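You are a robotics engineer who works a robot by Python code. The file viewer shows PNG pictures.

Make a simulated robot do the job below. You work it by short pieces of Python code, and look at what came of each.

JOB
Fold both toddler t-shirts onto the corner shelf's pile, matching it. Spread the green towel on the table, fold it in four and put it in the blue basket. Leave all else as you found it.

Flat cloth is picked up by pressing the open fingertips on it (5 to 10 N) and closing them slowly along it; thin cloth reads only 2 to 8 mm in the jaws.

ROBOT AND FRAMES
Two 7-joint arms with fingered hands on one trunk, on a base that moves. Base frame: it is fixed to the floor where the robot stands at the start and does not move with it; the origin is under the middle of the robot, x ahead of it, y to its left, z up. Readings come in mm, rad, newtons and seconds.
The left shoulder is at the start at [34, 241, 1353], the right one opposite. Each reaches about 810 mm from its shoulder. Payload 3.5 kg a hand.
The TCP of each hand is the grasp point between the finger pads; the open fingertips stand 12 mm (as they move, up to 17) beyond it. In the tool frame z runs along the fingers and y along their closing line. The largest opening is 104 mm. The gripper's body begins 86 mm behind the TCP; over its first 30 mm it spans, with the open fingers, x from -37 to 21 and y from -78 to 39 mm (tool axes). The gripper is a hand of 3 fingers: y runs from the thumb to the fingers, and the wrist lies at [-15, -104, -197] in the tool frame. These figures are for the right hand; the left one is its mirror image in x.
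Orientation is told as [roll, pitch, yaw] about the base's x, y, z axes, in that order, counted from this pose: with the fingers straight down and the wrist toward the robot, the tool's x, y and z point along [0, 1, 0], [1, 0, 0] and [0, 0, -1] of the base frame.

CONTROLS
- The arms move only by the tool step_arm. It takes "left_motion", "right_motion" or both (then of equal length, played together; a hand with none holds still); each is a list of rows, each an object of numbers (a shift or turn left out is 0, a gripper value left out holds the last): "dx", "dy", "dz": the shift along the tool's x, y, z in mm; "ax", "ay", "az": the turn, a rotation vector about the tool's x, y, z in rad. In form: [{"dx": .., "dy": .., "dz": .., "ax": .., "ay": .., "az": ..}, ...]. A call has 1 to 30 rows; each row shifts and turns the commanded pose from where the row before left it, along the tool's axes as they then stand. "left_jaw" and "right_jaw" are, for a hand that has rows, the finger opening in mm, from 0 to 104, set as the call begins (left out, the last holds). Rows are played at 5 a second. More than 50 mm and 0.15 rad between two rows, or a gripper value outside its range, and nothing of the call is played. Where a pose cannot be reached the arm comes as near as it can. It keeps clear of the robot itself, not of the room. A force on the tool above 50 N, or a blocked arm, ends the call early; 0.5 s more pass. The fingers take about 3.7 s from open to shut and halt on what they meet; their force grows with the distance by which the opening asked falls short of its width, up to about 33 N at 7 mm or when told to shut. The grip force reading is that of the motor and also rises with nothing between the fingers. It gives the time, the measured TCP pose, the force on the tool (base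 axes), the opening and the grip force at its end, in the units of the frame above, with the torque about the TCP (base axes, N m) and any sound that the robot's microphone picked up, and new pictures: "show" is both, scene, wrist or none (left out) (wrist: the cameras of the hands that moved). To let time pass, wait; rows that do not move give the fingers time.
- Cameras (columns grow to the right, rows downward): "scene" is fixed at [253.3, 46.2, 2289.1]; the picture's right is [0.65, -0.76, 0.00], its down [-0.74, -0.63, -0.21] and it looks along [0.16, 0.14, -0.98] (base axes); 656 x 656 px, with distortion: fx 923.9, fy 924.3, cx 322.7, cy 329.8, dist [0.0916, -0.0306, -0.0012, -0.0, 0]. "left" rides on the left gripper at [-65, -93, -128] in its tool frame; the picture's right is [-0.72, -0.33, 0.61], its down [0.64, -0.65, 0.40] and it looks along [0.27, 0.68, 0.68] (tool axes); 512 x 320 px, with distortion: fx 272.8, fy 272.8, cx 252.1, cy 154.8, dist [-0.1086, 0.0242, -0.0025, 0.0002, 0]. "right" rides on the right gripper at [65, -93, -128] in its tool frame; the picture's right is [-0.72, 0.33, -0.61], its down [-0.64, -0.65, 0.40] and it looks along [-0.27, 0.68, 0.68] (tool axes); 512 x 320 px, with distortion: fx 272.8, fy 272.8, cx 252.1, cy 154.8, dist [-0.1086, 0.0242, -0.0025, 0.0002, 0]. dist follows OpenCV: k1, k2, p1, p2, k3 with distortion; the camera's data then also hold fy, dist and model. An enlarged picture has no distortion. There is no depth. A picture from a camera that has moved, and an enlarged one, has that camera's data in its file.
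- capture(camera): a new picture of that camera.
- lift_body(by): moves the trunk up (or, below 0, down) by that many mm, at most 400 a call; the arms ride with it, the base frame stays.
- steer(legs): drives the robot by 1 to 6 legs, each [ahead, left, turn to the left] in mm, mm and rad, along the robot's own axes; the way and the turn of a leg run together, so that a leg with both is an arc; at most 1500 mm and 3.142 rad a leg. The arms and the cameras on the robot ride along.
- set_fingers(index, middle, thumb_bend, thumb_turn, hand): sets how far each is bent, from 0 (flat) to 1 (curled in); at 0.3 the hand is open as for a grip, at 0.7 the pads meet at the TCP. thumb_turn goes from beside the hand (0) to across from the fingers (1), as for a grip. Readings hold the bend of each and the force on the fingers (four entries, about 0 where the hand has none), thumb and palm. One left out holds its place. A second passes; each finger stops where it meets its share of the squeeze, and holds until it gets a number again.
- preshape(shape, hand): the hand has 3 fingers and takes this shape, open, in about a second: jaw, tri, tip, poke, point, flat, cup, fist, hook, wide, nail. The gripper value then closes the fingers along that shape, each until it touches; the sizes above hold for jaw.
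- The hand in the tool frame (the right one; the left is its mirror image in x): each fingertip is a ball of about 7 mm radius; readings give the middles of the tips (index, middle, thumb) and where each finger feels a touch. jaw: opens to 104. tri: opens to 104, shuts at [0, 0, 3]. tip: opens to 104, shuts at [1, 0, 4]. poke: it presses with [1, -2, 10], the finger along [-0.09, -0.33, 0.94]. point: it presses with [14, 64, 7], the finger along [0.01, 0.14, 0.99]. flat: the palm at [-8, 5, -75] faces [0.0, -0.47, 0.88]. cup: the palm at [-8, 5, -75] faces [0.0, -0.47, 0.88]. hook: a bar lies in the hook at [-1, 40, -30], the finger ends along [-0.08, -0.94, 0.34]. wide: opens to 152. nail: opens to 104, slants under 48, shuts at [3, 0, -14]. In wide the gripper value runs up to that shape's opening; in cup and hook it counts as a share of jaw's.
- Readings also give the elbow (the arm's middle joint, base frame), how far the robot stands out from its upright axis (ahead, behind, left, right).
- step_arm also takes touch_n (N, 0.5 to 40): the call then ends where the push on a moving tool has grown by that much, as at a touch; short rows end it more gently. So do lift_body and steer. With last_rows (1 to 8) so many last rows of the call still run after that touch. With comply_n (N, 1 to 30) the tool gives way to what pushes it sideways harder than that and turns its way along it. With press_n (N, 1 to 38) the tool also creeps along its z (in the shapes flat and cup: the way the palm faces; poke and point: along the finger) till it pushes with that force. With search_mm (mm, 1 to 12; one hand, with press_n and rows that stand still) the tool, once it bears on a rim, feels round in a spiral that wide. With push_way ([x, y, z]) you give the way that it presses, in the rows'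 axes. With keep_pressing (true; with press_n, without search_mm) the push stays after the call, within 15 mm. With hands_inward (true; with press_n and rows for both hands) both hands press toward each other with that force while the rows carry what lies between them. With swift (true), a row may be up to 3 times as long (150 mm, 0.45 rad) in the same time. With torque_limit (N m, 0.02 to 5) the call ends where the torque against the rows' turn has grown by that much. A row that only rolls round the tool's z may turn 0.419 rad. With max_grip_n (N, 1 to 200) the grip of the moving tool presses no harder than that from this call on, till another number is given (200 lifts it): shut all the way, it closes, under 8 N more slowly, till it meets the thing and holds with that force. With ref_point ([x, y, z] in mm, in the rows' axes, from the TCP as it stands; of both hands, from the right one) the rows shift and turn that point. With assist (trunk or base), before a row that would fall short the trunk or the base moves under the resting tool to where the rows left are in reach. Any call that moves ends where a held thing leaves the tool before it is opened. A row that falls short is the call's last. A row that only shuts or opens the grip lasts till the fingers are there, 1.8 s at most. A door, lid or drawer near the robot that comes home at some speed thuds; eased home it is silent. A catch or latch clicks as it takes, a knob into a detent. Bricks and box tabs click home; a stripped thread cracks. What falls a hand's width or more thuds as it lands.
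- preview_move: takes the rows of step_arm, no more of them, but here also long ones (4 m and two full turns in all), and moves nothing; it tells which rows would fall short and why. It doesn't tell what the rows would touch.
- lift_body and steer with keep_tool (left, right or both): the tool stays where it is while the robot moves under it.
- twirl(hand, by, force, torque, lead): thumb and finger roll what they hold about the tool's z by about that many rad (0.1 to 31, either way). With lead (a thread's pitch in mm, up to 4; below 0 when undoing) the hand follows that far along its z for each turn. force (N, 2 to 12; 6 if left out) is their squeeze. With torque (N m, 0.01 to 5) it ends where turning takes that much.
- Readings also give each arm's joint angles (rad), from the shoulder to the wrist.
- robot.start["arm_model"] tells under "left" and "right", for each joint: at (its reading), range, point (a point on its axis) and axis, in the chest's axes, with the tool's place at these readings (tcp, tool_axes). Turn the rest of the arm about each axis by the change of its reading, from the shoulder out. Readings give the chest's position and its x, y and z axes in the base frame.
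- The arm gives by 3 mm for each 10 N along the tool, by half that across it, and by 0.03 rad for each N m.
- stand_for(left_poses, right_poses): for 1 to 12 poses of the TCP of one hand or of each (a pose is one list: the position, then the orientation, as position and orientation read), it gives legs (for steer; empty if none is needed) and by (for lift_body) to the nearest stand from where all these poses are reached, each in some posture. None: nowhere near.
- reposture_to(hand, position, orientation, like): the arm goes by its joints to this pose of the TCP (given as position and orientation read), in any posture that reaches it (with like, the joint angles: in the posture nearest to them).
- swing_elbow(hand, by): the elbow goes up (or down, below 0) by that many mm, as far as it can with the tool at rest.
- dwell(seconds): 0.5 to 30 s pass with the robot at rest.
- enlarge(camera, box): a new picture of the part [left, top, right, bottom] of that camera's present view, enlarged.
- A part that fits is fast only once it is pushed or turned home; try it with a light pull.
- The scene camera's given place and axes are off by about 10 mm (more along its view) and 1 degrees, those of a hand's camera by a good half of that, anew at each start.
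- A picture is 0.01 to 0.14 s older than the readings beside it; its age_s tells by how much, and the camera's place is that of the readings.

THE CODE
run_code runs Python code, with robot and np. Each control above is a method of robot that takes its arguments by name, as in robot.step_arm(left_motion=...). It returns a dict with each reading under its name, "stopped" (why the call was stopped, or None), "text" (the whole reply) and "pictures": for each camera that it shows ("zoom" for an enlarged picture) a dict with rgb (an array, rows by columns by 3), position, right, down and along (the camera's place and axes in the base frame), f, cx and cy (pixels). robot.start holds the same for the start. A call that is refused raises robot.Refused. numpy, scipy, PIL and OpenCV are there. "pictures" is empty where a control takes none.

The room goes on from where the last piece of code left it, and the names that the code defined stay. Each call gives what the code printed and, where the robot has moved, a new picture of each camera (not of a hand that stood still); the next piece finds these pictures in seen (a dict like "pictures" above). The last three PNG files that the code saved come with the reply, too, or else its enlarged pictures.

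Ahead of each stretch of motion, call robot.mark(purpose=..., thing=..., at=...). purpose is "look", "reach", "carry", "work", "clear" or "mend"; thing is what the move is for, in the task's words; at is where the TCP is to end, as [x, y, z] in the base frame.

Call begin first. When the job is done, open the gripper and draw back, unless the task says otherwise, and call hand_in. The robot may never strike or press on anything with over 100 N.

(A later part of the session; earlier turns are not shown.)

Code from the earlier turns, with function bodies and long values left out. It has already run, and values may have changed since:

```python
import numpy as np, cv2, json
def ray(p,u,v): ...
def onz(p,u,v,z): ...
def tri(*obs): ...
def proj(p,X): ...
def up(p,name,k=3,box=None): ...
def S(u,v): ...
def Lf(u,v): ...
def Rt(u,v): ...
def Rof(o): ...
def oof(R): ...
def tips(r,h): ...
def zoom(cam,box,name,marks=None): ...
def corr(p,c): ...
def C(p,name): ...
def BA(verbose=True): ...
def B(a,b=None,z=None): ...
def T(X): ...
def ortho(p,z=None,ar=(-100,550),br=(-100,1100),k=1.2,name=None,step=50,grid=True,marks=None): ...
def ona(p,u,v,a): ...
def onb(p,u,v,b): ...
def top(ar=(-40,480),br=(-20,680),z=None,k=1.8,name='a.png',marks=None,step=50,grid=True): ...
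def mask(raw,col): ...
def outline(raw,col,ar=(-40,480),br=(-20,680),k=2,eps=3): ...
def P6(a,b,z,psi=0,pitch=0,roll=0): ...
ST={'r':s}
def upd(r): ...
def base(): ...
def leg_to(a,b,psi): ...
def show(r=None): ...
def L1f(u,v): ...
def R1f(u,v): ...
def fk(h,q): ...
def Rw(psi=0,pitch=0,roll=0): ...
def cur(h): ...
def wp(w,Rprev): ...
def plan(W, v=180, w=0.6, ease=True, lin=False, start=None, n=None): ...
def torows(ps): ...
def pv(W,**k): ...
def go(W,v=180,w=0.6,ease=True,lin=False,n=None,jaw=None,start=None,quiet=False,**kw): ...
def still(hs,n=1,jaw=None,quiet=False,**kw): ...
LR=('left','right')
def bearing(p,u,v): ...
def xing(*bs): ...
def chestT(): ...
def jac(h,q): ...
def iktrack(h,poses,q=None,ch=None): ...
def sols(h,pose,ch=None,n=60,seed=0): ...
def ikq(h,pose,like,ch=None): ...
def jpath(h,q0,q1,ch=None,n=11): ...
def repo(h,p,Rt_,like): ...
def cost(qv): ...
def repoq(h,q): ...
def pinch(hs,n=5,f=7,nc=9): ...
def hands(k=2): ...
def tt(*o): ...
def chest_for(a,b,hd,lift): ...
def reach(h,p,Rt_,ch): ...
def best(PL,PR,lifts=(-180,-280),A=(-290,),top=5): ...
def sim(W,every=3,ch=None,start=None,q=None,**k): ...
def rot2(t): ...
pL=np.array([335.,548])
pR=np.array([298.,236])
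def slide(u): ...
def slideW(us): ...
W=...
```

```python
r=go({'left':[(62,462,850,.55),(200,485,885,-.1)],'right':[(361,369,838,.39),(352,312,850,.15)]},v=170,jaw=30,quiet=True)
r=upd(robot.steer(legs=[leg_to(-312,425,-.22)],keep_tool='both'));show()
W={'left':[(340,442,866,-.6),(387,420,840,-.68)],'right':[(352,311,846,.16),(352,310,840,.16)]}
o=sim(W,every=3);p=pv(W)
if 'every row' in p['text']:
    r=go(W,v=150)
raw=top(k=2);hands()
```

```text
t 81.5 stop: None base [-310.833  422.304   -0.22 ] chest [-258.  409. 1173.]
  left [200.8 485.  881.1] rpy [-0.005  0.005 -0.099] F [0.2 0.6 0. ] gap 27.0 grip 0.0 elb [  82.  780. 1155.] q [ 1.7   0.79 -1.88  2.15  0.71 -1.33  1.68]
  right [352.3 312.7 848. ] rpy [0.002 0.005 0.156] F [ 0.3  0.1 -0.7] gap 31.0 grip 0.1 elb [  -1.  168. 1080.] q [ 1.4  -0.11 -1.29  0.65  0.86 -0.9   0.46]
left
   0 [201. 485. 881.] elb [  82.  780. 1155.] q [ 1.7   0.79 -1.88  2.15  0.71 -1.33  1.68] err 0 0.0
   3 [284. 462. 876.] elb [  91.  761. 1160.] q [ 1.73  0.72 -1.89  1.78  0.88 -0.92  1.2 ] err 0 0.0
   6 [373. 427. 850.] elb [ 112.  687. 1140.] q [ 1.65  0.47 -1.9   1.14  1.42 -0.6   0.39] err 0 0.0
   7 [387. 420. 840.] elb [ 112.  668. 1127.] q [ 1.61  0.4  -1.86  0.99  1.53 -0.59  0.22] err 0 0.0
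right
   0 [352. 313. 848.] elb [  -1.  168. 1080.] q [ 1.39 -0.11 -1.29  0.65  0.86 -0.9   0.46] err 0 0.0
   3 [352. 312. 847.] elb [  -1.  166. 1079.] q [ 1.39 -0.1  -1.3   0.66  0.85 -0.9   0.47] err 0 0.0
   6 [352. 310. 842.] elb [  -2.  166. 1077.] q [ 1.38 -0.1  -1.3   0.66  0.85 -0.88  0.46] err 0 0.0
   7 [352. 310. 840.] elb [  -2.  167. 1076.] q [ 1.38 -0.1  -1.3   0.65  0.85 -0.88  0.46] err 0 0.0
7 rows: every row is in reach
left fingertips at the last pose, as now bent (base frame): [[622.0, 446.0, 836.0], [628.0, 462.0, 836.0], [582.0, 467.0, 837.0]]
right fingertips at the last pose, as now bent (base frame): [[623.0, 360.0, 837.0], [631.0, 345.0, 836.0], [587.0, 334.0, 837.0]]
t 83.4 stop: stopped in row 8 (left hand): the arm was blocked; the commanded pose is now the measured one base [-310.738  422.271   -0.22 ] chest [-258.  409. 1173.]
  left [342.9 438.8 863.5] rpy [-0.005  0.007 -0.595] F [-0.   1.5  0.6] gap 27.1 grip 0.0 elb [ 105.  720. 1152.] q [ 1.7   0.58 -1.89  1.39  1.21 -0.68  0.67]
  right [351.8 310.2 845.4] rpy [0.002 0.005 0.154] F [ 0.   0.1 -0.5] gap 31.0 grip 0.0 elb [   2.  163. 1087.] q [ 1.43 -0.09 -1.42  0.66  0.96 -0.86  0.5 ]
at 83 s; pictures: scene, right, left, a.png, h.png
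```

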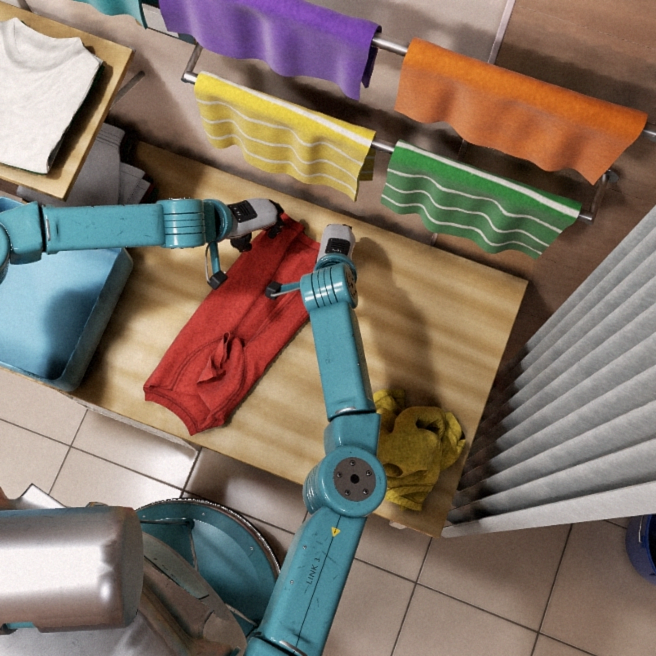

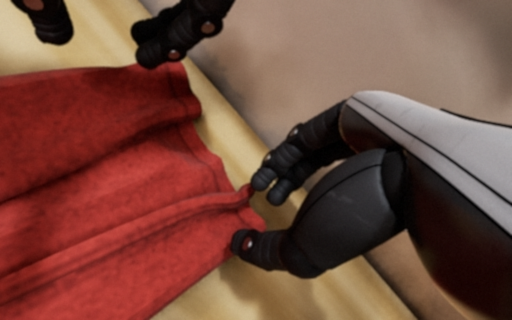

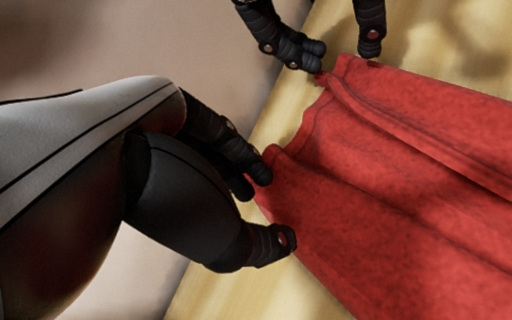

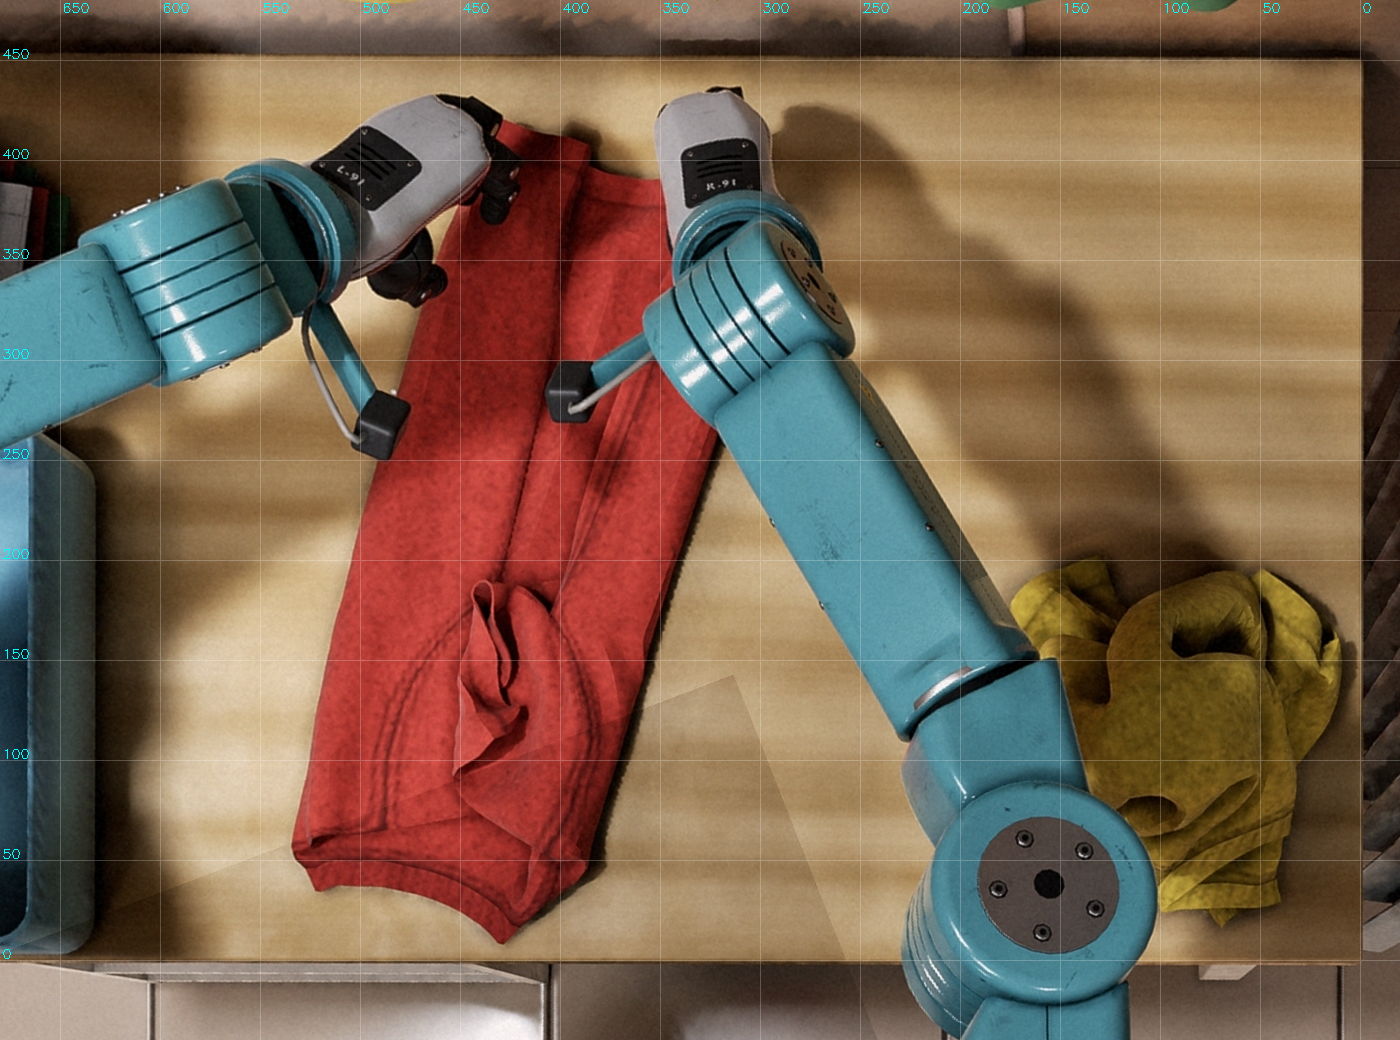

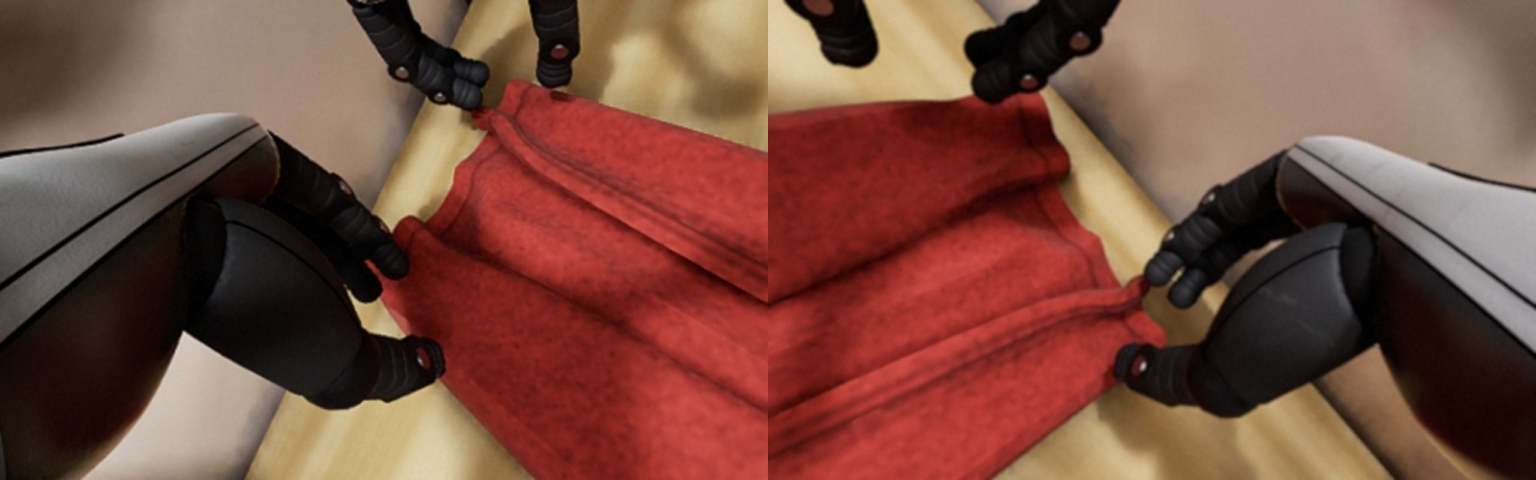

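```python
BOX={'shelf':([222,646,1112],[460,870,1137]),'pile':([230,662,1137],[430,835,1175]),'strut':([380,650,1020],[460,680,1115]),
'basket':([0,630,800],[256,852,898]),'shorts':([262,645,800],[450,860,860]),'towelY':([372,272,1066],[430,525,1252]),'towelG':([374,-10,1070],[430,256,1252]),
'upper':([370,0,1350],[440,830,1490]),'curtain':([42,-110,0],[460,-48,2200]),'wall':([455,-500,0],[500,2000,2500]),'switch':([442,545,1200],[460,630,1290]),'table':([0,0,770],[450,860,800])}
def spheres(h,q,ch):
    c,Rc=ch;p,Rr,P,_=fk(h,q);P=P@Rc.T+c;p=Rc@p+c;Rr=Rc@Rr;sg=-1 if h=='left' else 1
    S_=[('upper',P[1]*(1-t)+P[3]*t,58) for t in (.3,.55,.8)]+[('elbow',P[3],68)]
    S_+=[('fore',P[3]*(1-t)+P[5]*t,52) for t in np.linspace(.15,.85,7)]+[('fore',P[4],55),('wrist',P[5],62),('wrist',P[6],48)]
    for n,x,rad in [('hand',(-8,-45,-125),38),('hand',(-8,-5,-100),34),('cam',(65,-98,-135),24),('thumb',(0,-40,-60),20),('fing',(-3,35,-60),24)]:
        S_.append((n,p+Rr@(np.array(x)*[sg,1,1]),rad))
    return S_
def clear(h,q,ch=None,skip=()):
    ch=ch or chestT();b=(1e9,)
    for n,x,rad in spheres(h,q,ch):
        for k,(lo,hi) in BOX.items():
            if k in skip or (k in('table','pile') and n in('thumb','fing')): continue
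            d=np.linalg.norm(x-np.clip(x,lo,hi))-rad
            if d<b[0]: b=(round(d),n,k)
    return b
def sim(W,every=3,ch=None,start=None,q=None,skip=(),verbose=True,**k):
    pl=plan(W,start=start,**{a:b for a,b in k.items() if a in('v','w','ease','lin','n')});res={}
    for h,ps in pl.items():
        o=iktrack(h,ps,None if q is None else q[h],ch);cl=[clear(h,x[0],ch,skip) for x in o];res[h]=(o,cl,ps)
        i=int(np.argmin([x[0] for x in cl]));print(h,'min clearance',cl[i],'row',i,'of',len(o)-1,'max err',round(max(x[2] for x in o)),'end q',o[-1][0].round(2),'elb',o[-1][1].round(0))
        if verbose:
            for i in list(range(0,len(o)-1,every))+[len(o)-1]: print('  ',i,ps[i][0].round(0),'elb',o[i][1].round(0),'q',o[i][0].round(2),'err',round(o[i][2]),round(o[i][3],2),cl[i])
    return res
def swivel(h,q,dz,ch=None):
    # null-space walk until the elbow has moved by dz
    ch=ch or chestT();c,Rc=ch;q=np.array(q,float);p,Rr,P,_=fk(h,q);pose=(Rc@p+c,Rc@Rr);z0=(Rc@P[3]+c)[2];out=[]
    for i in range(200):
        _,_,P,J=jac(h,q);nv=np.linalg.svd(J)[2][-1]
        if ((Rc@fk(h,q+.01*nv)[2][3])[2]-(Rc@P[3])[2])*dz<0: nv=-nv
        x=iktrack(h,[pose],q+.05*nv,ch)[0];q=x[0];out.append(x)
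        if abs(x[1][2]-z0)>=abs(dz): break
    return out
print('now',[clear(h,ST['r'][h+'_joint angles']) for h in LR])
o=sim({'left':[(300,440,860,-.55)]},every=1)['left'][0]
sw=swivel('left',o[-1][0],-150)
for x in sw[::3]+sw[-1:]: print(x[1].round(0),x[0].round(2),clear('left',x[0]))
sim({'left':[(387,420,840,-.68),(387,420,814,-.68)]},start={'left':(np.array([300,440,860.]),Rw(-.55))},q={'left':sw[-1][0]},every=2);
```

```text
now [(-7, 'fore', 'shelf'), (44, 'fing', 'wall')]
left min clearance (-7, 'fore', 'shelf') row 0 of 3 max err 0 end q [ 1.7   0.65 -1.9   1.63  0.97 -0.77  0.97] elb [  99.  741. 1153.]
   0 [343. 439. 864.] elb [ 105.  720. 1152.] q [ 1.69  0.58 -1.89  1.39  1.21 -0.68  0.67] err 0 0.0 (-7, 'fore', 'shelf')
   1 [329. 439. 862.] elb [ 103.  728. 1153.] q [ 1.7   0.6  -1.9   1.47  1.12 -0.7   0.78] err 0 0.0 (-1, 'fore', 'shelf')
   2 [314. 440. 861.] elb [ 101.  735. 1154.] q [ 1.7   0.63 -1.9   1.55  1.04 -0.73  0.88] err 0 0.0 (5, 'fore', 'shelf')
   3 [300. 440. 860.] elb [  99.  741. 1153.] q [ 1.7   0.65 -1.9   1.63  0.97 -0.77  0.97] err 0 0.0 (12, 'fore', 'shelf')
[  98.  743. 1148.] [ 1.68  0.66 -1.87  1.63  0.96 -0.78  0.96] (12, 'fore', 'shelf')
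[  95.  747. 1133.] [ 1.6   0.67 -1.76  1.63  0.94 -0.84  0.9 ] (15, 'fore', 'shelf')
[  91.  749. 1117.] [ 1.53  0.68 -1.66  1.63  0.92 -0.89  0.85] (19, 'fore', 'shelf')
[  88.  750. 1102.] [ 1.45  0.68 -1.55  1.63  0.9  -0.94  0.81] (25, 'fore', 'shelf')
[  83.  751. 1087.] [ 1.38  0.68 -1.44  1.63  0.87 -0.98  0.76] (31, 'fore', 'shelf')
[  79.  749. 1071.] [ 1.3   0.67 -1.34  1.63  0.84 -1.03  0.71] (36, 'fore', 'shelf')
[  73.  747. 1056.] [ 1.23  0.65 -1.23  1.63  0.81 -1.08  0.66] (41, 'fore', 'shelf')
[  68.  743. 1041.] [ 1.16  0.63 -1.13  1.63  0.77 -1.13  0.61] (47, 'fore', 'shelf')
[  62.  737. 1026.] [ 1.09  0.6  -1.02  1.63  0.74 -1.17  0.55] (53, 'fore', 'shelf')
[  56.  730. 1011.] [ 1.03  0.56 -0.92  1.63  0.7  -1.22  0.5 ] (45, 'elbow', 'basket')
[  51.  724. 1001.] [ 0.99  0.53 -0.86  1.63  0.67 -1.25  0.46] (35, 'elbow', 'basket')
left min clearance (4, 'wrist', 'towelY') row 3 of 5 max err 0 end q [ 1.15  0.29 -0.88  0.93  0.87 -0.95 -0.04] elb [  80.  648. 1025.]
   0 [300. 440. 860.] elb [  51.  724. 1001.] q [ 0.99  0.53 -0.86  1.63  0.67 -1.25  0.46] err 0 0.0 (35, 'elbow', 'basket')
   2 [361. 426. 855.] elb [  75.  681. 1022.] q [ 1.12  0.4  -0.87  1.24  0.77 -1.11  0.21] err 0 0.0 (27, 'wrist', 'towelY')
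   4 [387. 420. 831.] elb [  82.  652. 1030.] q [ 1.17  0.31 -0.87  0.97  0.87 -0.99 -0.02] err 0 0.0 (6, 'wrist', 'towelY')
   5 [387. 420. 814.] elb [  80.  648. 1025.] q [ 1.15  0.29 -0.88  0.93  0.87 -0.95 -0.04] err 0 0.0 (15, 'fing', 'wall')
at 83 s; pictures: none, as the robot has not moved
```

```python
def sgo(W,minc=3,skip=(),**k):
    res=sim(W,verbose=False,skip=skip,**k)
    for h,(o,cl,ps) in res.items():
        m=min(x[0] for x in cl[1:])
        if m<minc or max(x[2] for x in o)>6: raise RuntimeError('not run: %s clearance %s err %.0f'%(h,m,max(x[2] for x in o)))
    return go(W,**k)
robot.mark(purpose='mend',thing='left forearm away from the shelf corner',at=list(B(305,440,856)))
r=go({'left':[(305,440,856,-.55)]},v=100,quiet=True)
r=upd(robot.swing_elbow(hand='left',by=-125));show();print(clear('left',r['left_joint angles']))
robot.mark(purpose='reach',thing='red toddler t-shirt, hem corners',at=list(B(352,310,815)))
r=sgo({'left':[(365,427,842,-.66),(386,420,826,-.68)],'right':[(352,309,836,.16),(351,308,826,.16)]},v=110)
r=pinch(LR,n=6)
raw=top(k=2);hands()
```

```text
t 86.2 stop: None base [-310.833  422.304   -0.22 ] chest [-257.  409. 1172.]
  left [305.1 440.5 856.2] rpy [ 0.002 -0.002 -0.551] F [ 0.3  0.8 -0.9] gap 27.1 grip 0.0 elb [  63.  736. 1026.] q [ 1.1   0.59 -1.03  1.6   0.74 -1.16  0.54]
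  right [352.1 309.8 845.5] rpy [0.002 0.005 0.154] F [-0.2  0.1 -1.4] gap 31.0 grip 0.1 elb [   1.  163. 1087.] q [ 1.43 -0.09 -1.42  0.66  0.96 -0.86  0.5 ]
(52, 'fore', 'shelf')
left min clearance (10, 'wrist', 'towelY') row 6 of 6 max err 0 end q [ 1.22  0.35 -1.04  0.97  0.97 -0.92  0.04] elb [  88.  661. 1041.]
right min clearance (44, 'fing', 'wall') row 0 of 6 max err 0 end q [ 1.4  -0.1  -1.43  0.63  0.95 -0.81  0.49] elb [  -1.  166. 1077.]
t 87.7 stop: None base [-310.833  422.304   -0.22 ] chest [-257.  409. 1172.]
  left [385.4 420.3 826. ] rpy [ 0.002  0.002 -0.68 ] F [-0.5  1.4  0.1] gap 27.1 grip 0.0 elb [  87.  661. 1040.] q [ 1.22  0.35 -1.03  0.97  0.96 -0.92  0.04]
  right [350.7 308.9 826.3] rpy [0.002 0.005 0.156] F [-0.3  0.2 -0.4] gap 31.0 grip 0.0 elb [  -1.  169. 1078.] q [ 1.4  -0.11 -1.42  0.61  0.95 -0.82  0.48]
pressed [(814.7, 4.9), (814.9, 5.7)]
t 93.0 stop: None base [-310.833  422.304   -0.22 ] chest [-259.  409. 1172.]
  left [385.2 418.9 815.2] rpy [ 0.005 -0.005 -0.682] F [-0.1  0.9  6.9] gap 0.0 grip 32.9 elb [  86.  657. 1035.] q [ 1.2   0.33 -1.03  0.94  0.96 -0.89  0.02]
  right [351.2 309.3 814.4] rpy [ 0.002 -0.007  0.161] F [-0.2  0.1  7.8] gap 0.0 grip 32.6 elb [  -4.  176. 1072.] q [ 1.38 -0.13 -1.41  0.56  0.94 -0.77  0.45]
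left [[-6.6, 2.9, 4.4], [11.3, 2.7, 2.9], [-0.2, -7.4, 4.1]]
right [[4.8, 11.1, 2.9], [-11.2, 2.0, 3.7], [0.1, -2.9, 2.2]]
at 93 s; pictures: scene, right, left, a.png, h.png
```

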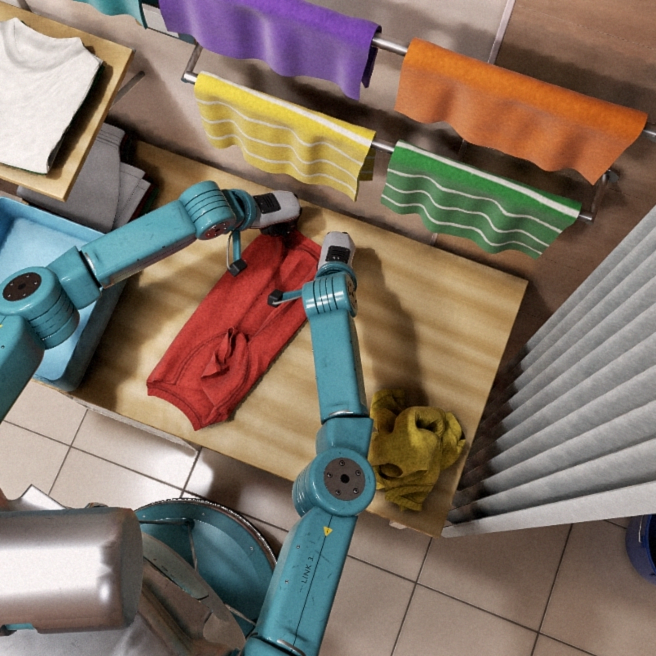

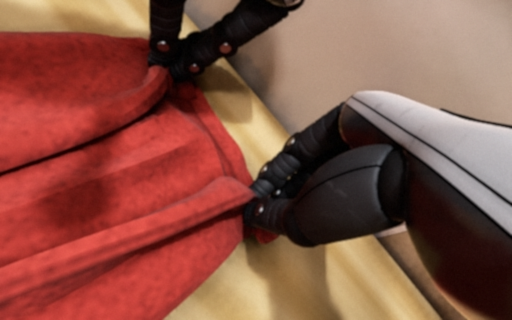

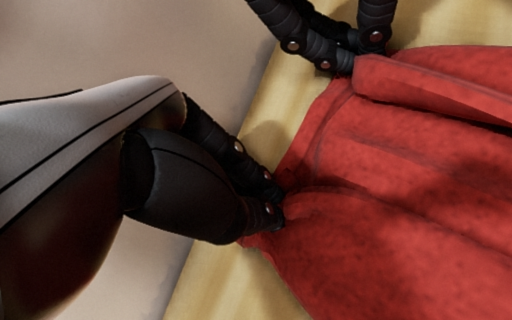

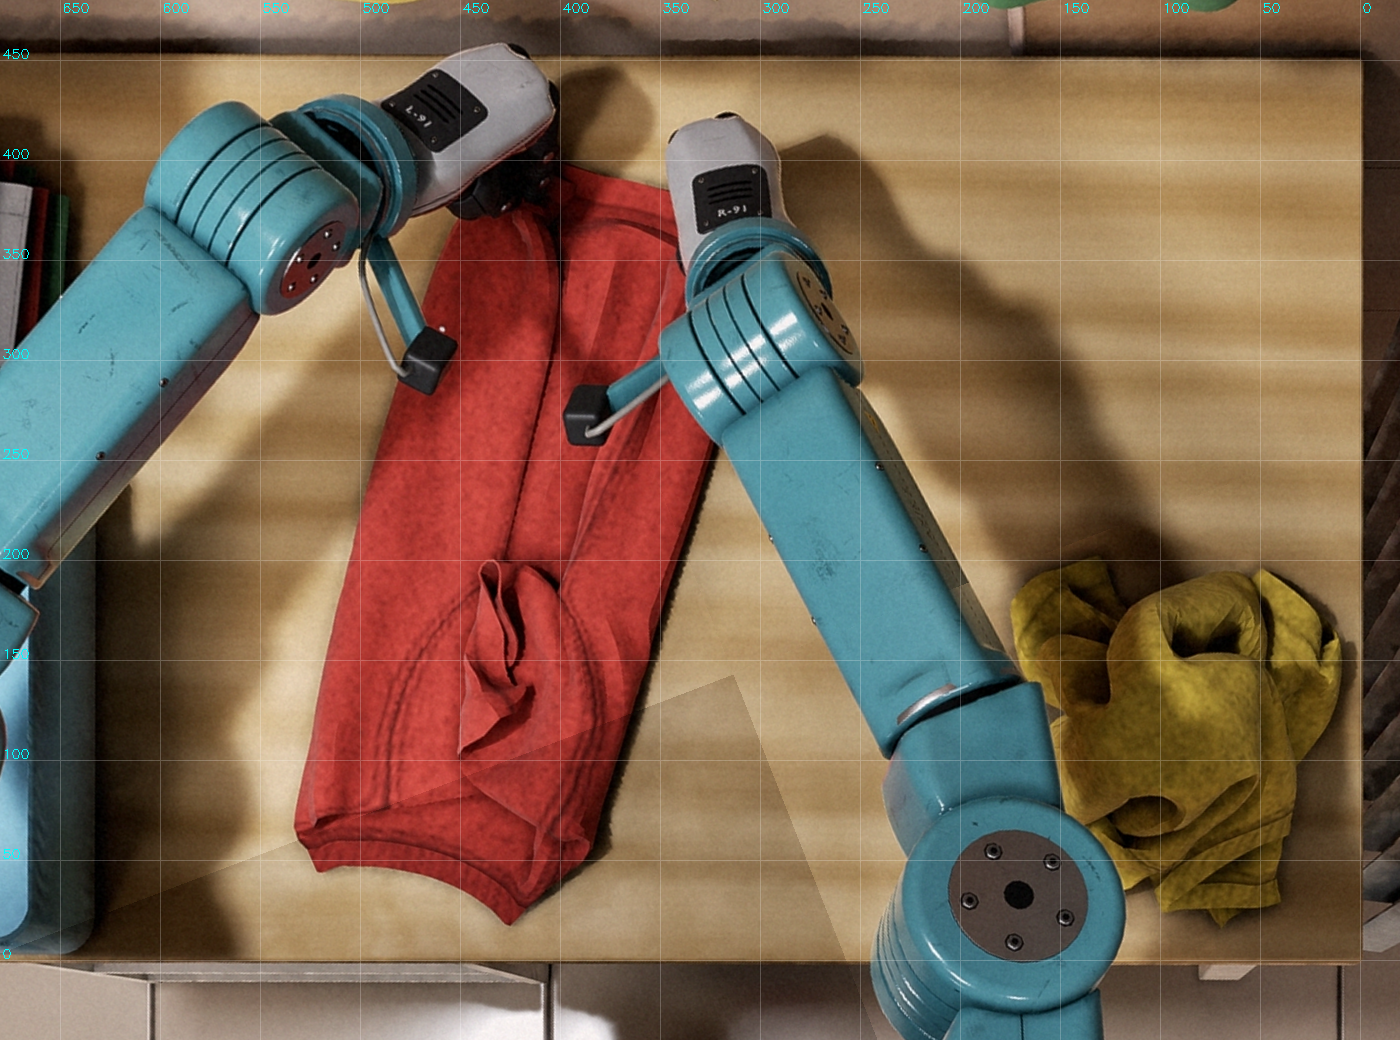

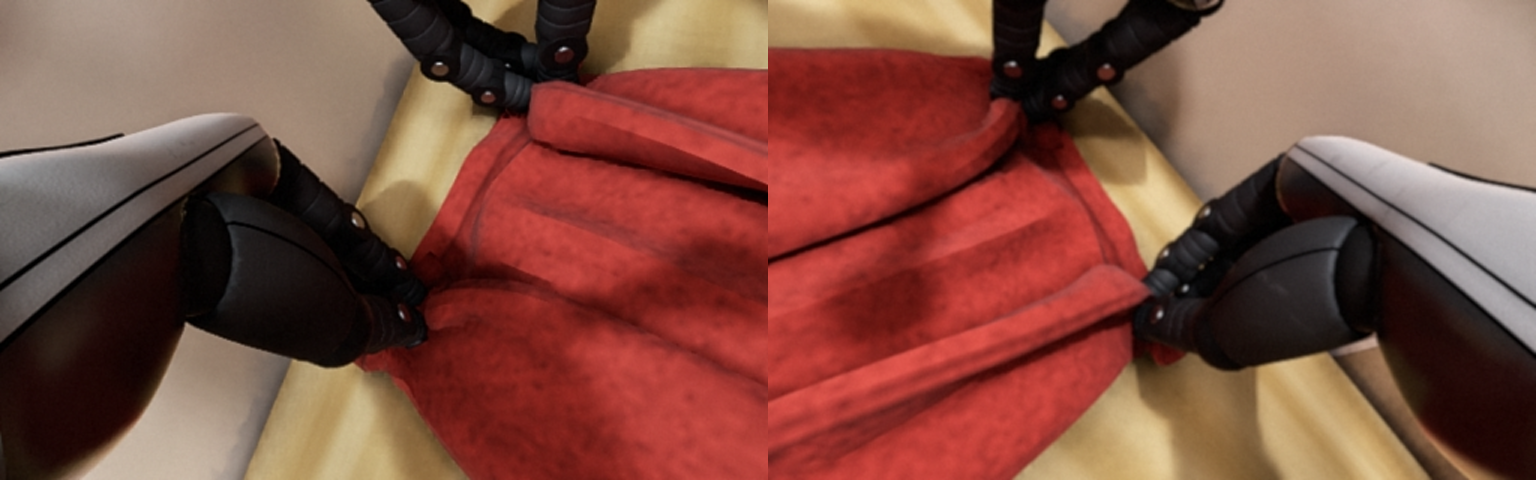

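```python
def pair(mid,phi,half,thL,thR,pitch=0):
    n=np.array([-np.sin(phi),np.cos(phi),0]);m=np.array(mid,float)
    return (*(m+half*n),phi-thL,pitch),(*(m-half*n),phi+thR,pitch)
def pairs(lst):
    o=[pair(*x) for x in lst];return {'left':[x[0] for x in o],'right':[x[1] for x in o]}
W=pairs([((338,374,850),-.30,57.5,.38,.46),((285,393,915),-.29,57.5,.38,.46),((215,416,945),-.28,57.5,.38,.46),((140,439,922),-.26,57.5,.38,.46),((88,453,874),-.25,57.5,.38,.46),((66,458,842),-.25,57.5,.38,.46)])
sim(W,v=130,every=2);pv(W)
```

```text
left min clearance (17, 'fing', 'wall') row 0 of 17 max err 0 end q [ 0.69  1.06 -1.07  2.5   0.44 -1.25  0.94] elb [ -37.  864. 1031.]
   0 [385. 419. 815.] elb [  84.  657. 1036.] q [ 1.2   0.33 -1.03  0.94  0.95 -0.89  0.02] err 0 0.0 (17, 'fing', 'wall')
   2 [361. 427. 843.] elb [  80.  691. 1036.] q [ 1.18  0.44 -1.02  1.2   0.92 -1.    0.16] err 0 0.0 (25, 'wrist', 'towelY')
   4 [330. 438. 884.] elb [  76.  724. 1044.] q [ 1.19  0.56 -1.    1.46  0.91 -1.13  0.29] err 0 0.0 (24, 'fore', 'shelf')
   6 [297. 450. 918.] elb [  69.  751. 1053.] q [ 1.19  0.65 -0.98  1.68  0.92 -1.24  0.4 ] err 0 0.0 (18, 'fore', 'shelf')
   8 [252. 465. 941.] elb [  57.  780. 1058.] q [ 1.17  0.76 -0.95  1.92  0.93 -1.33  0.53] err 0 0.0 (34, 'fore', 'shelf')
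   10 [204. 480. 941.] elb [  39.  807. 1058.] q [ 1.1   0.86 -0.93  2.14  0.91 -1.38  0.65] err 0 0.0 (66, 'fore', 'shelf')
   12 [157. 494. 923.] elb [  16.  832. 1053.] q [ 1.    0.95 -0.94  2.33  0.83 -1.37  0.77] err 0 0.0 (87, 'elbow', 'basket')
   14 [119. 505. 893.] elb [  -8.  850. 1046.] q [ 0.88  1.02 -0.98  2.45  0.69 -1.34  0.86] err 0 0.0 (80, 'elbow', 'basket')
   16 [ 87. 512. 853.] elb [ -32.  862. 1035.] q [ 0.73  1.06 -1.05  2.5   0.49 -1.27  0.92] err 0 0.0 (73, 'elbow', 'basket')
   17 [ 80. 514. 842.] elb [ -37.  864. 1031.] q [ 0.69  1.06 -1.07  2.5   0.44 -1.25  0.94] err 0 0.0 (67, 'wrist', 'basket')
right min clearance (45, 'fing', 'wall') row 0 of 17 max err 0 end q [ 1.29  0.18 -1.69  2.1   0.45 -1.57  1.49] elb [ -32.   86. 1038.]
   0 [351. 309. 814.] elb [  -4.  176. 1072.] q [ 1.38 -0.13 -1.41  0.56  0.94 -0.77  0.45] err 0 0.0 (45, 'fing', 'wall')
   2 [327. 317. 843.] elb [  -5.  132. 1077.] q [ 1.41  0.01 -1.45  0.92  0.86 -0.93  0.67] err 0 0.0 (69, 'fing', 'wall')
   4 [297. 328. 884.] elb [  -7.  103. 1091.] q [ 1.45  0.11 -1.44  1.2   0.83 -1.08  0.81] err 0 0.0 (80, 'hand', 'towelY')
   6 [264. 340. 918.] elb [  -8.   86. 1104.] q [ 1.49  0.16 -1.43  1.42  0.83 -1.22  0.92] err 0 0.0 (75, 'elbow', 'curtain')
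   8 [220. 354. 941.] elb [ -10.   74. 1111.] q [ 1.52  0.2  -1.42  1.64  0.82 -1.35  1.04] err 0 0.0 (65, 'elbow', 'curtain')
   10 [173. 369. 941.] elb [ -12.   70. 1106.] q [ 1.5   0.22 -1.44  1.82  0.79 -1.45  1.17] err 0 0.0 (62, 'elbow', 'curtain')
   12 [128. 383. 923.] elb [ -15.   72. 1092.] q [ 1.46  0.21 -1.48  1.97  0.72 -1.52  1.29] err 0 0.0 (65, 'elbow', 'curtain')
   14 [ 90. 393. 893.] elb [ -20.   78. 1070.] q [ 1.39  0.2  -1.56  2.06  0.62 -1.56  1.39] err 0 0.0 (73, 'elbow', 'curtain')
   16 [ 58. 401. 853.] elb [ -29.   85. 1045.] q [ 1.31  0.18 -1.67  2.1   0.49 -1.58  1.47] err 0 0.0 (83, 'elbow', 'curtain')
   17 [ 52. 402. 842.] elb [ -32.   86. 1038.] q [ 1.29  0.18 -1.69  2.1   0.45 -1.57  1.49] err 0 0.0 (85, 'elbow', 'curtain')
13 rows: every row is in reach
left fingertips at the last pose, as now bent (base frame): [[283.0, 441.0, 835.0], [288.0, 460.0, 836.0], [276.0, 451.0, 835.0]]
right fingertips at the last pose, as now bent (base frame): [[299.0, 342.0, 836.0], [300.0, 324.0, 835.0], [290.0, 331.0, 837.0]]
at 93 s; pictures: scene
```

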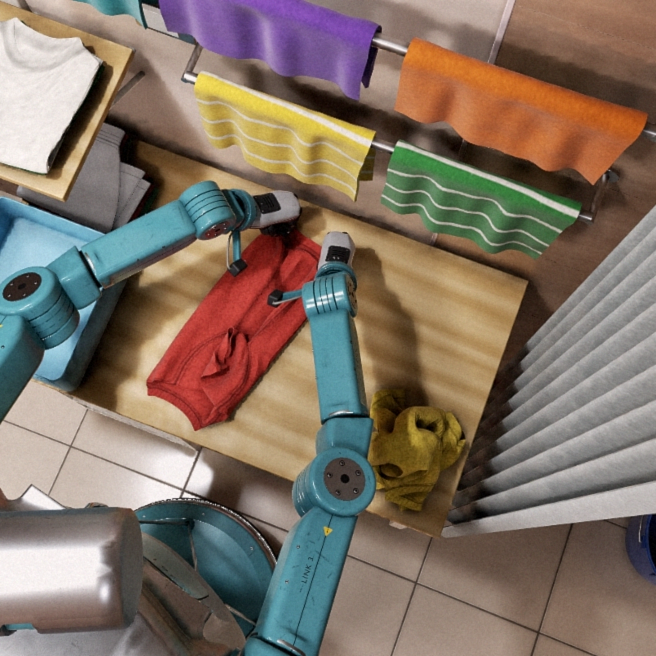

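```python
robot.mark(purpose='work',thing='red toddler t-shirt: fold in half',at=list(B(80,513,838)))
r=go(W,v=130)
raw=top(k=2.6,ar=(-40,330),br=(260,680));hands()
```

```text
t 96.9 stop: None base [-310.833  422.304   -0.22 ] chest [-257.  409. 1173.]
  left [ 80.5 515.4 838.8] rpy [-0.005  0.009 -0.63 ] F [ 0.   0.7 -0.2] gap 0.0 grip 32.5 elb [ -39.  865. 1031.] q [ 0.67  1.07 -1.06  2.49  0.44 -1.24  0.92]
  right [ 51.7 401.1 839.3] rpy [-0.003  0.01   0.208] F [ 0.6 -0.3 -0.7] gap 0.0 grip 33.1 elb [ -33.   86. 1034.] q [ 1.27  0.18 -1.68  2.09  0.45 -1.58  1.48]
at 99 s; pictures: scene, right, left, a.png, h.png
```

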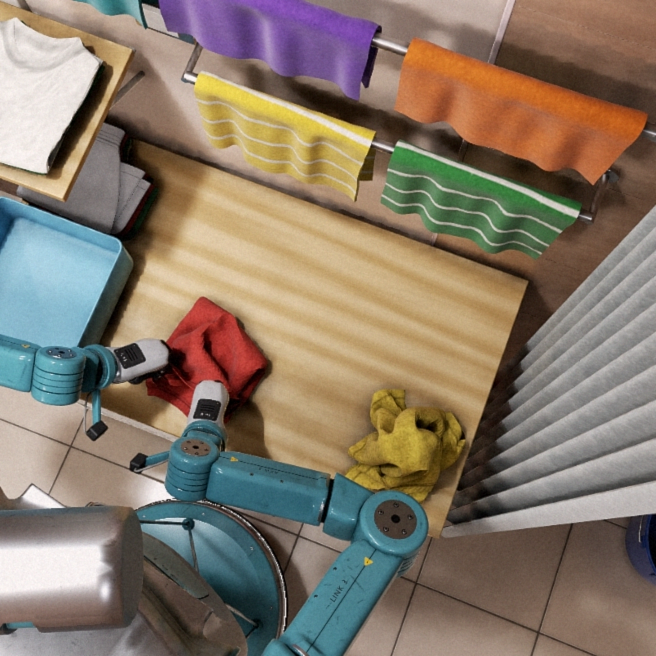

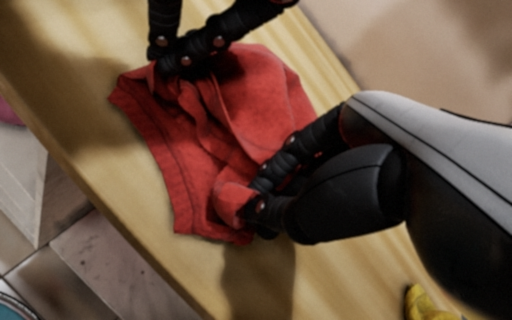

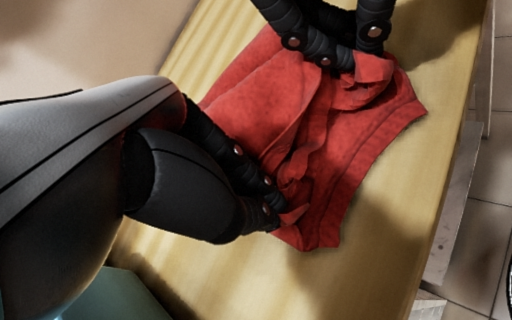

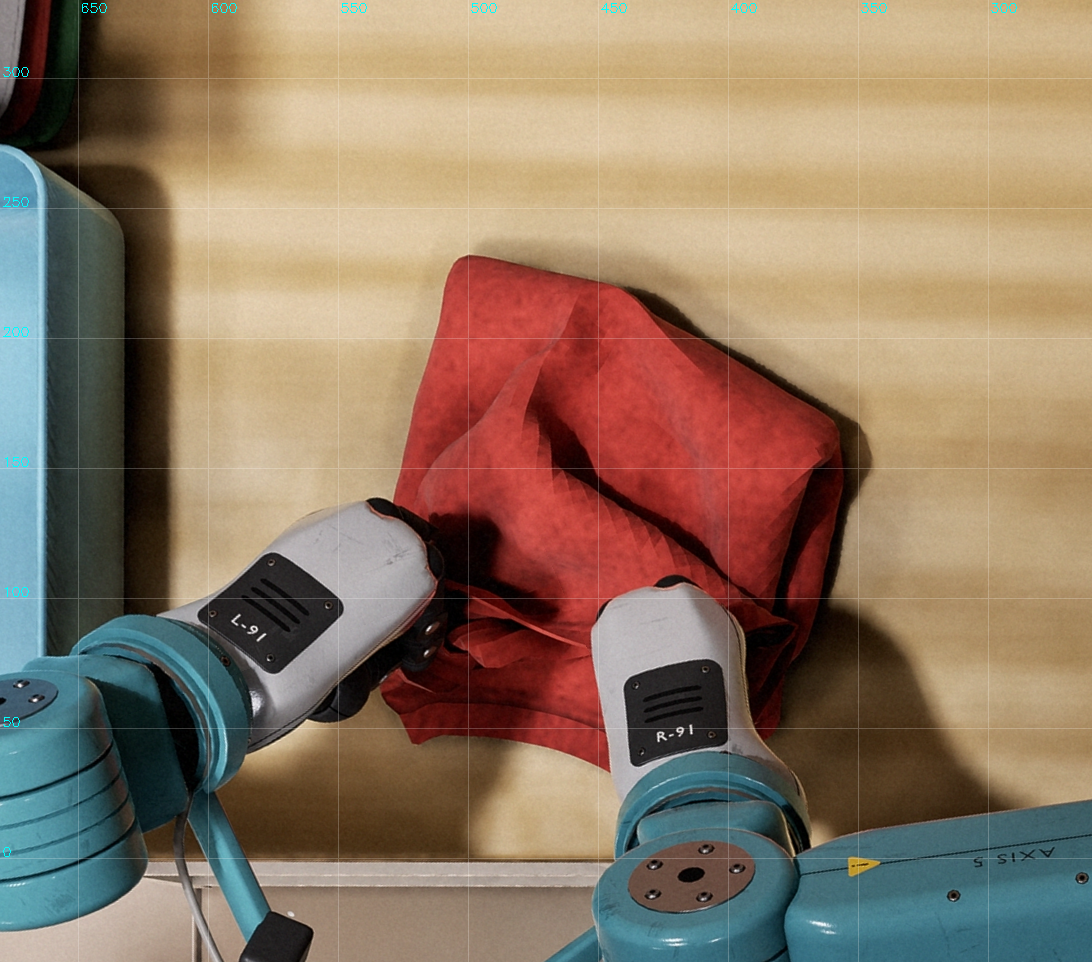

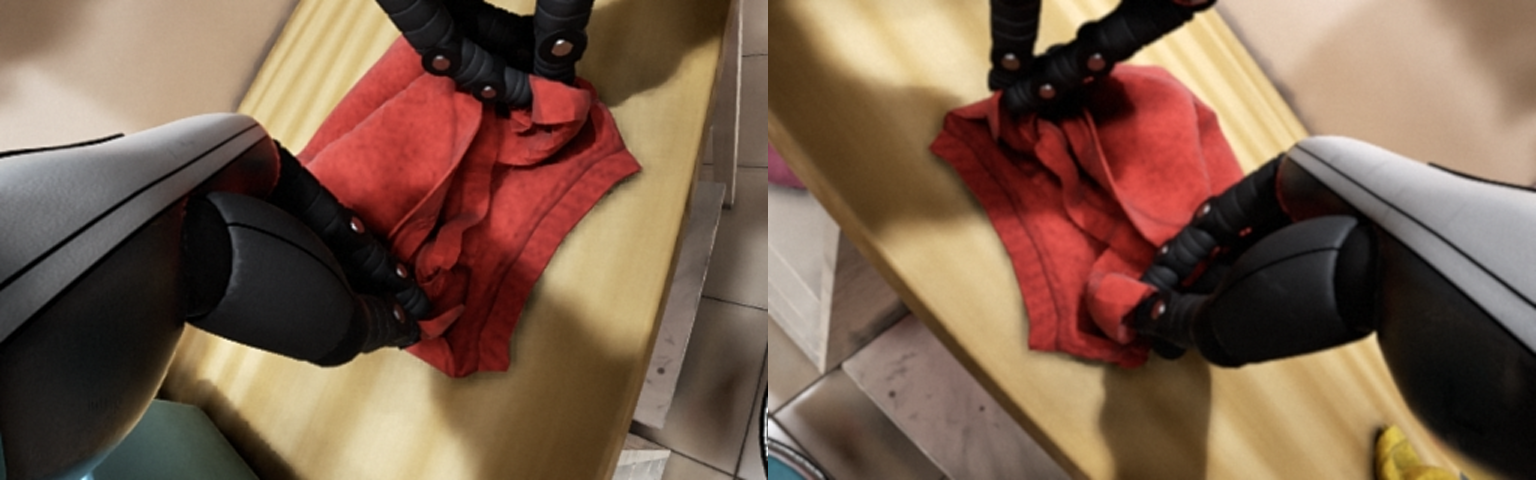

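```python
r=upd(robot.lift_body(by=100,keep_tool='both'));show();print([clear(h,r[h+'_joint angles']) for h in LR])
W=pairs([((50,462,836),-.25,60,.38,.46)])
r=sgo(W,v=60)
raw=top(k=2.6,ar=(-40,330),br=(260,680));hands()
```

```text
t 100.6 stop: None base [-310.833  422.304   -0.22 ] chest [-284.  415. 1273.]
  left [ 80.  514.8 838.2] rpy [-0.005  0.009 -0.63 ] F [0.4 1.5 0.8] gap 0.0 grip 32.6 elb [ -71.  850. 1098.] q [ 0.52  0.95 -1.18  2.15  0.26 -0.98  0.91]
  right [ 51.3 401.4 838.4] rpy [-0.003  0.012  0.208] F [0.5 0.5 0. ] gap 0.0 grip 33.4 elb [ -76.   96. 1105.] q [ 1.09  0.18 -1.84  1.8   0.3  -1.29  1.49]
[(64, 'wrist', 'basket'), (105, 'hand', 'table')]
left min clearance (59, 'wrist', 'basket') row 3 of 3 max err 0 end q [ 0.47  0.98 -1.18  2.2   0.19 -0.98  0.95] elb [ -81.  857. 1098.]
right min clearance (102, 'hand', 'table') row 3 of 3 max err 0 end q [ 1.07  0.18 -1.86  1.85  0.25 -1.32  1.52] elb [ -81.   96. 1098.]
t 101.7 stop: None base [-310.833  422.304   -0.22 ] chest [-284.  415. 1272.]
  left [ 65.5 520.4 837.2] rpy [-0.003 -0.003 -0.63 ] F [0.2 0.8 0. ] gap 0.0 grip 33.0 elb [ -81.  858. 1099.] q [ 0.47  0.98 -1.18  2.2   0.19 -0.97  0.95]
  right [ 35.6 403.3 836.6] rpy [-0.002 -0.007  0.208] F [ 1.4  0.6 -0.8] gap 0.0 grip 33.2 elb [ -82.   95. 1097.] q [ 1.06  0.18 -1.85  1.85  0.23 -1.32  1.52]
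at 104 s; pictures: scene, right, left, a.png, h.png
```

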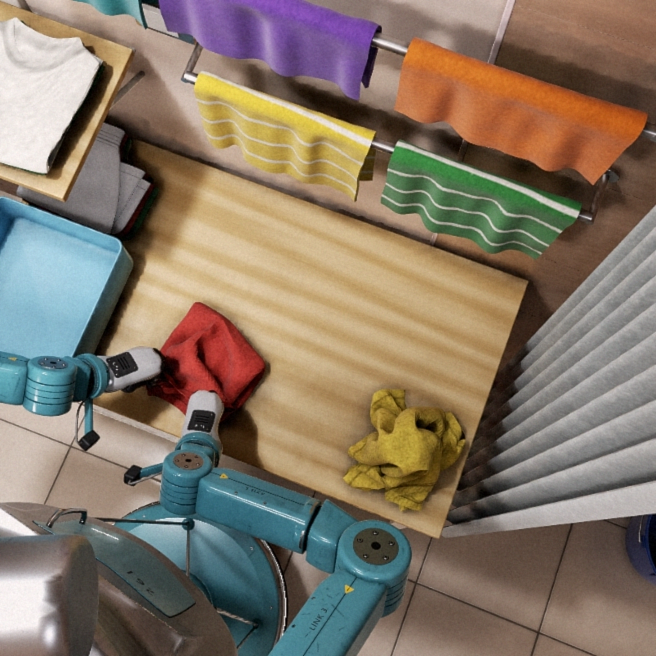

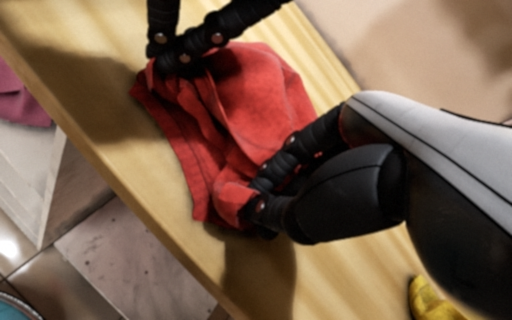

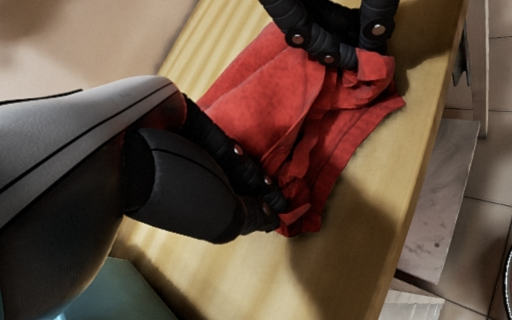

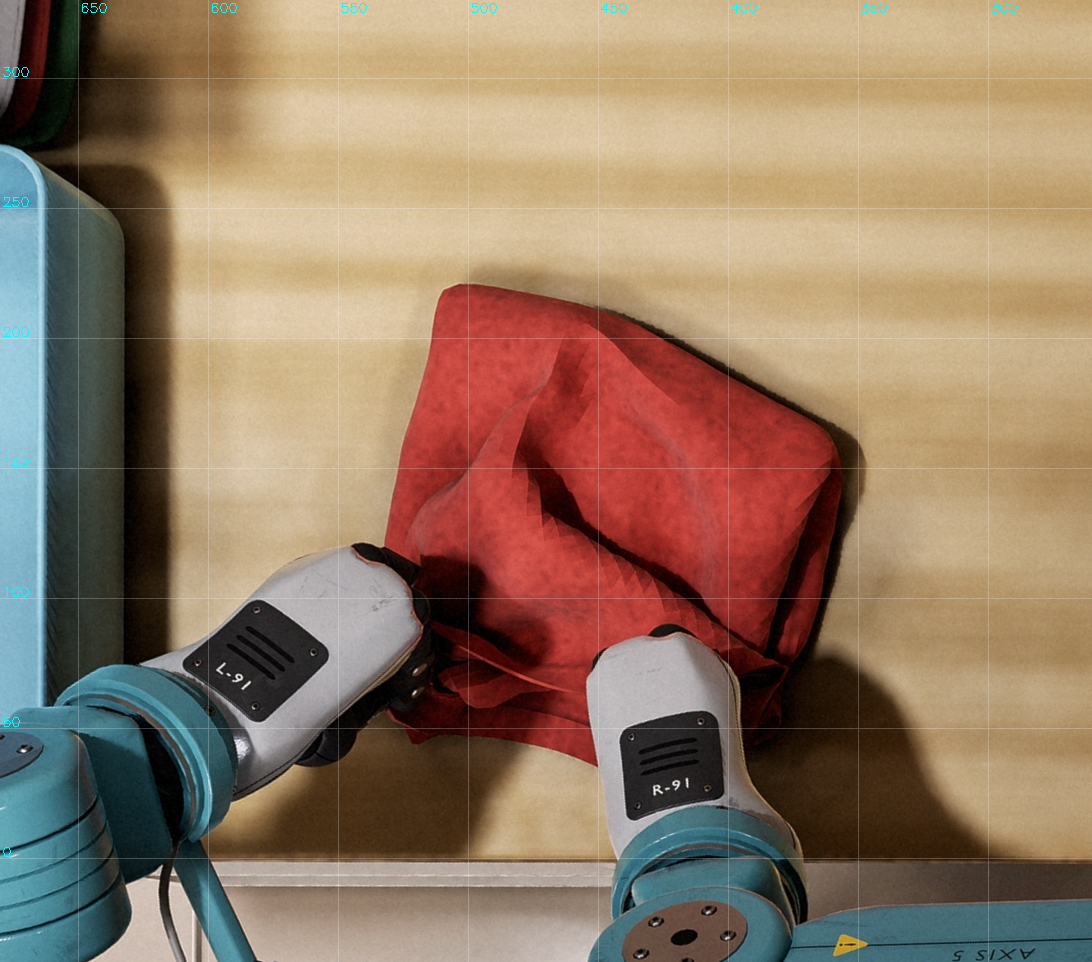

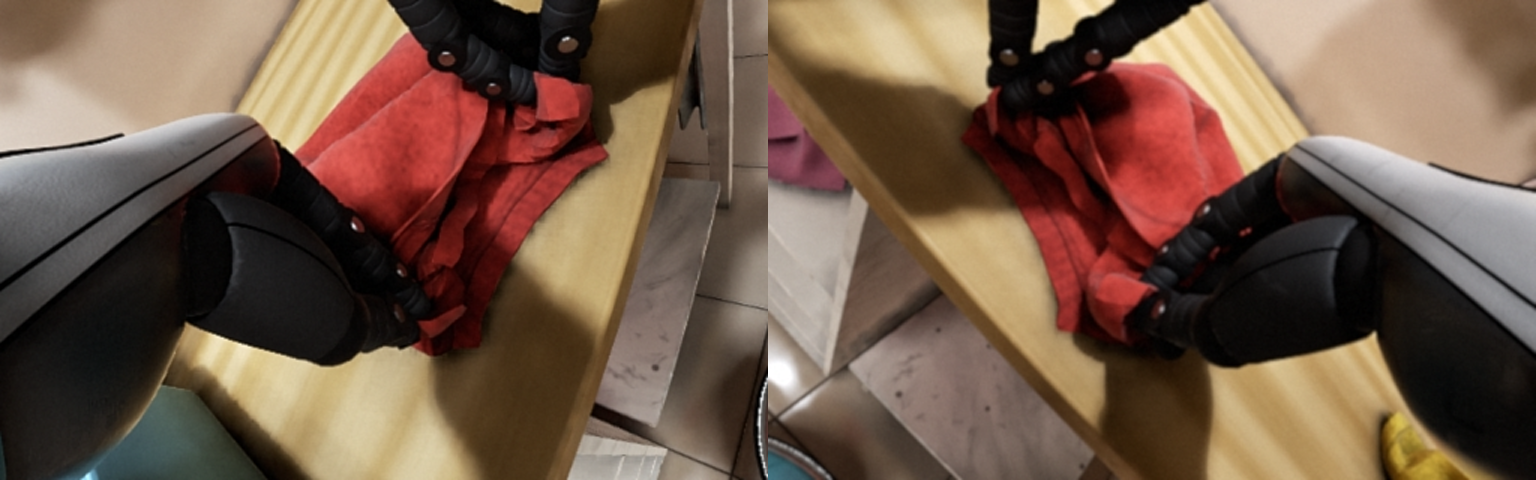

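```python
robot.mark(purpose='clear',thing='red toddler t-shirt',at=list(B(40,535,880)))
r=still(LR,4,jaw=30,quiet=True)
r=sgo({'left':[(40,530,839),(25,545,880)],'right':[(10,406,839),(-5,395,880)]},v=90)
raw=top(k=2.6,ar=(-40,330),br=(260,680));hands()
```

```text
left min clearance (50, 'thumb', 'basket') row 4 of 6 max err 0 end q [ 0.41  1.14 -1.16  2.44  0.16 -1.04  1.02] elb [ -98.  890. 1133.]
right min clearance (103, 'hand', 'table') row 0 of 6 max err 0 end q [ 1.09  0.23 -1.84  2.09  0.25 -1.52  1.56] elb [ -82.   81. 1104.]
t 107.1 stop: None base [-310.833  422.304   -0.22 ] chest [-284.  415. 1273.]
  left [ 24.2 545.1 879.6] rpy [-0.003 -0.003 -0.63 ] F [ 0.5  0.3 -0.6] gap 31.9 grip 0.1 elb [-100.  889. 1132.] q [ 0.39  1.14 -1.14  2.44  0.15 -1.04  1.01]
  right [ -4.8 394.8 879.9] rpy [ 0.    -0.007  0.208] F [ 1.2  0.2 -1.1] gap 31.0 grip 0.0 elb [ -83.   81. 1104.] q [ 1.08  0.23 -1.84  2.09  0.24 -1.52  1.55]
at 107 s; pictures: scene, right, left, a.png, h.png
```

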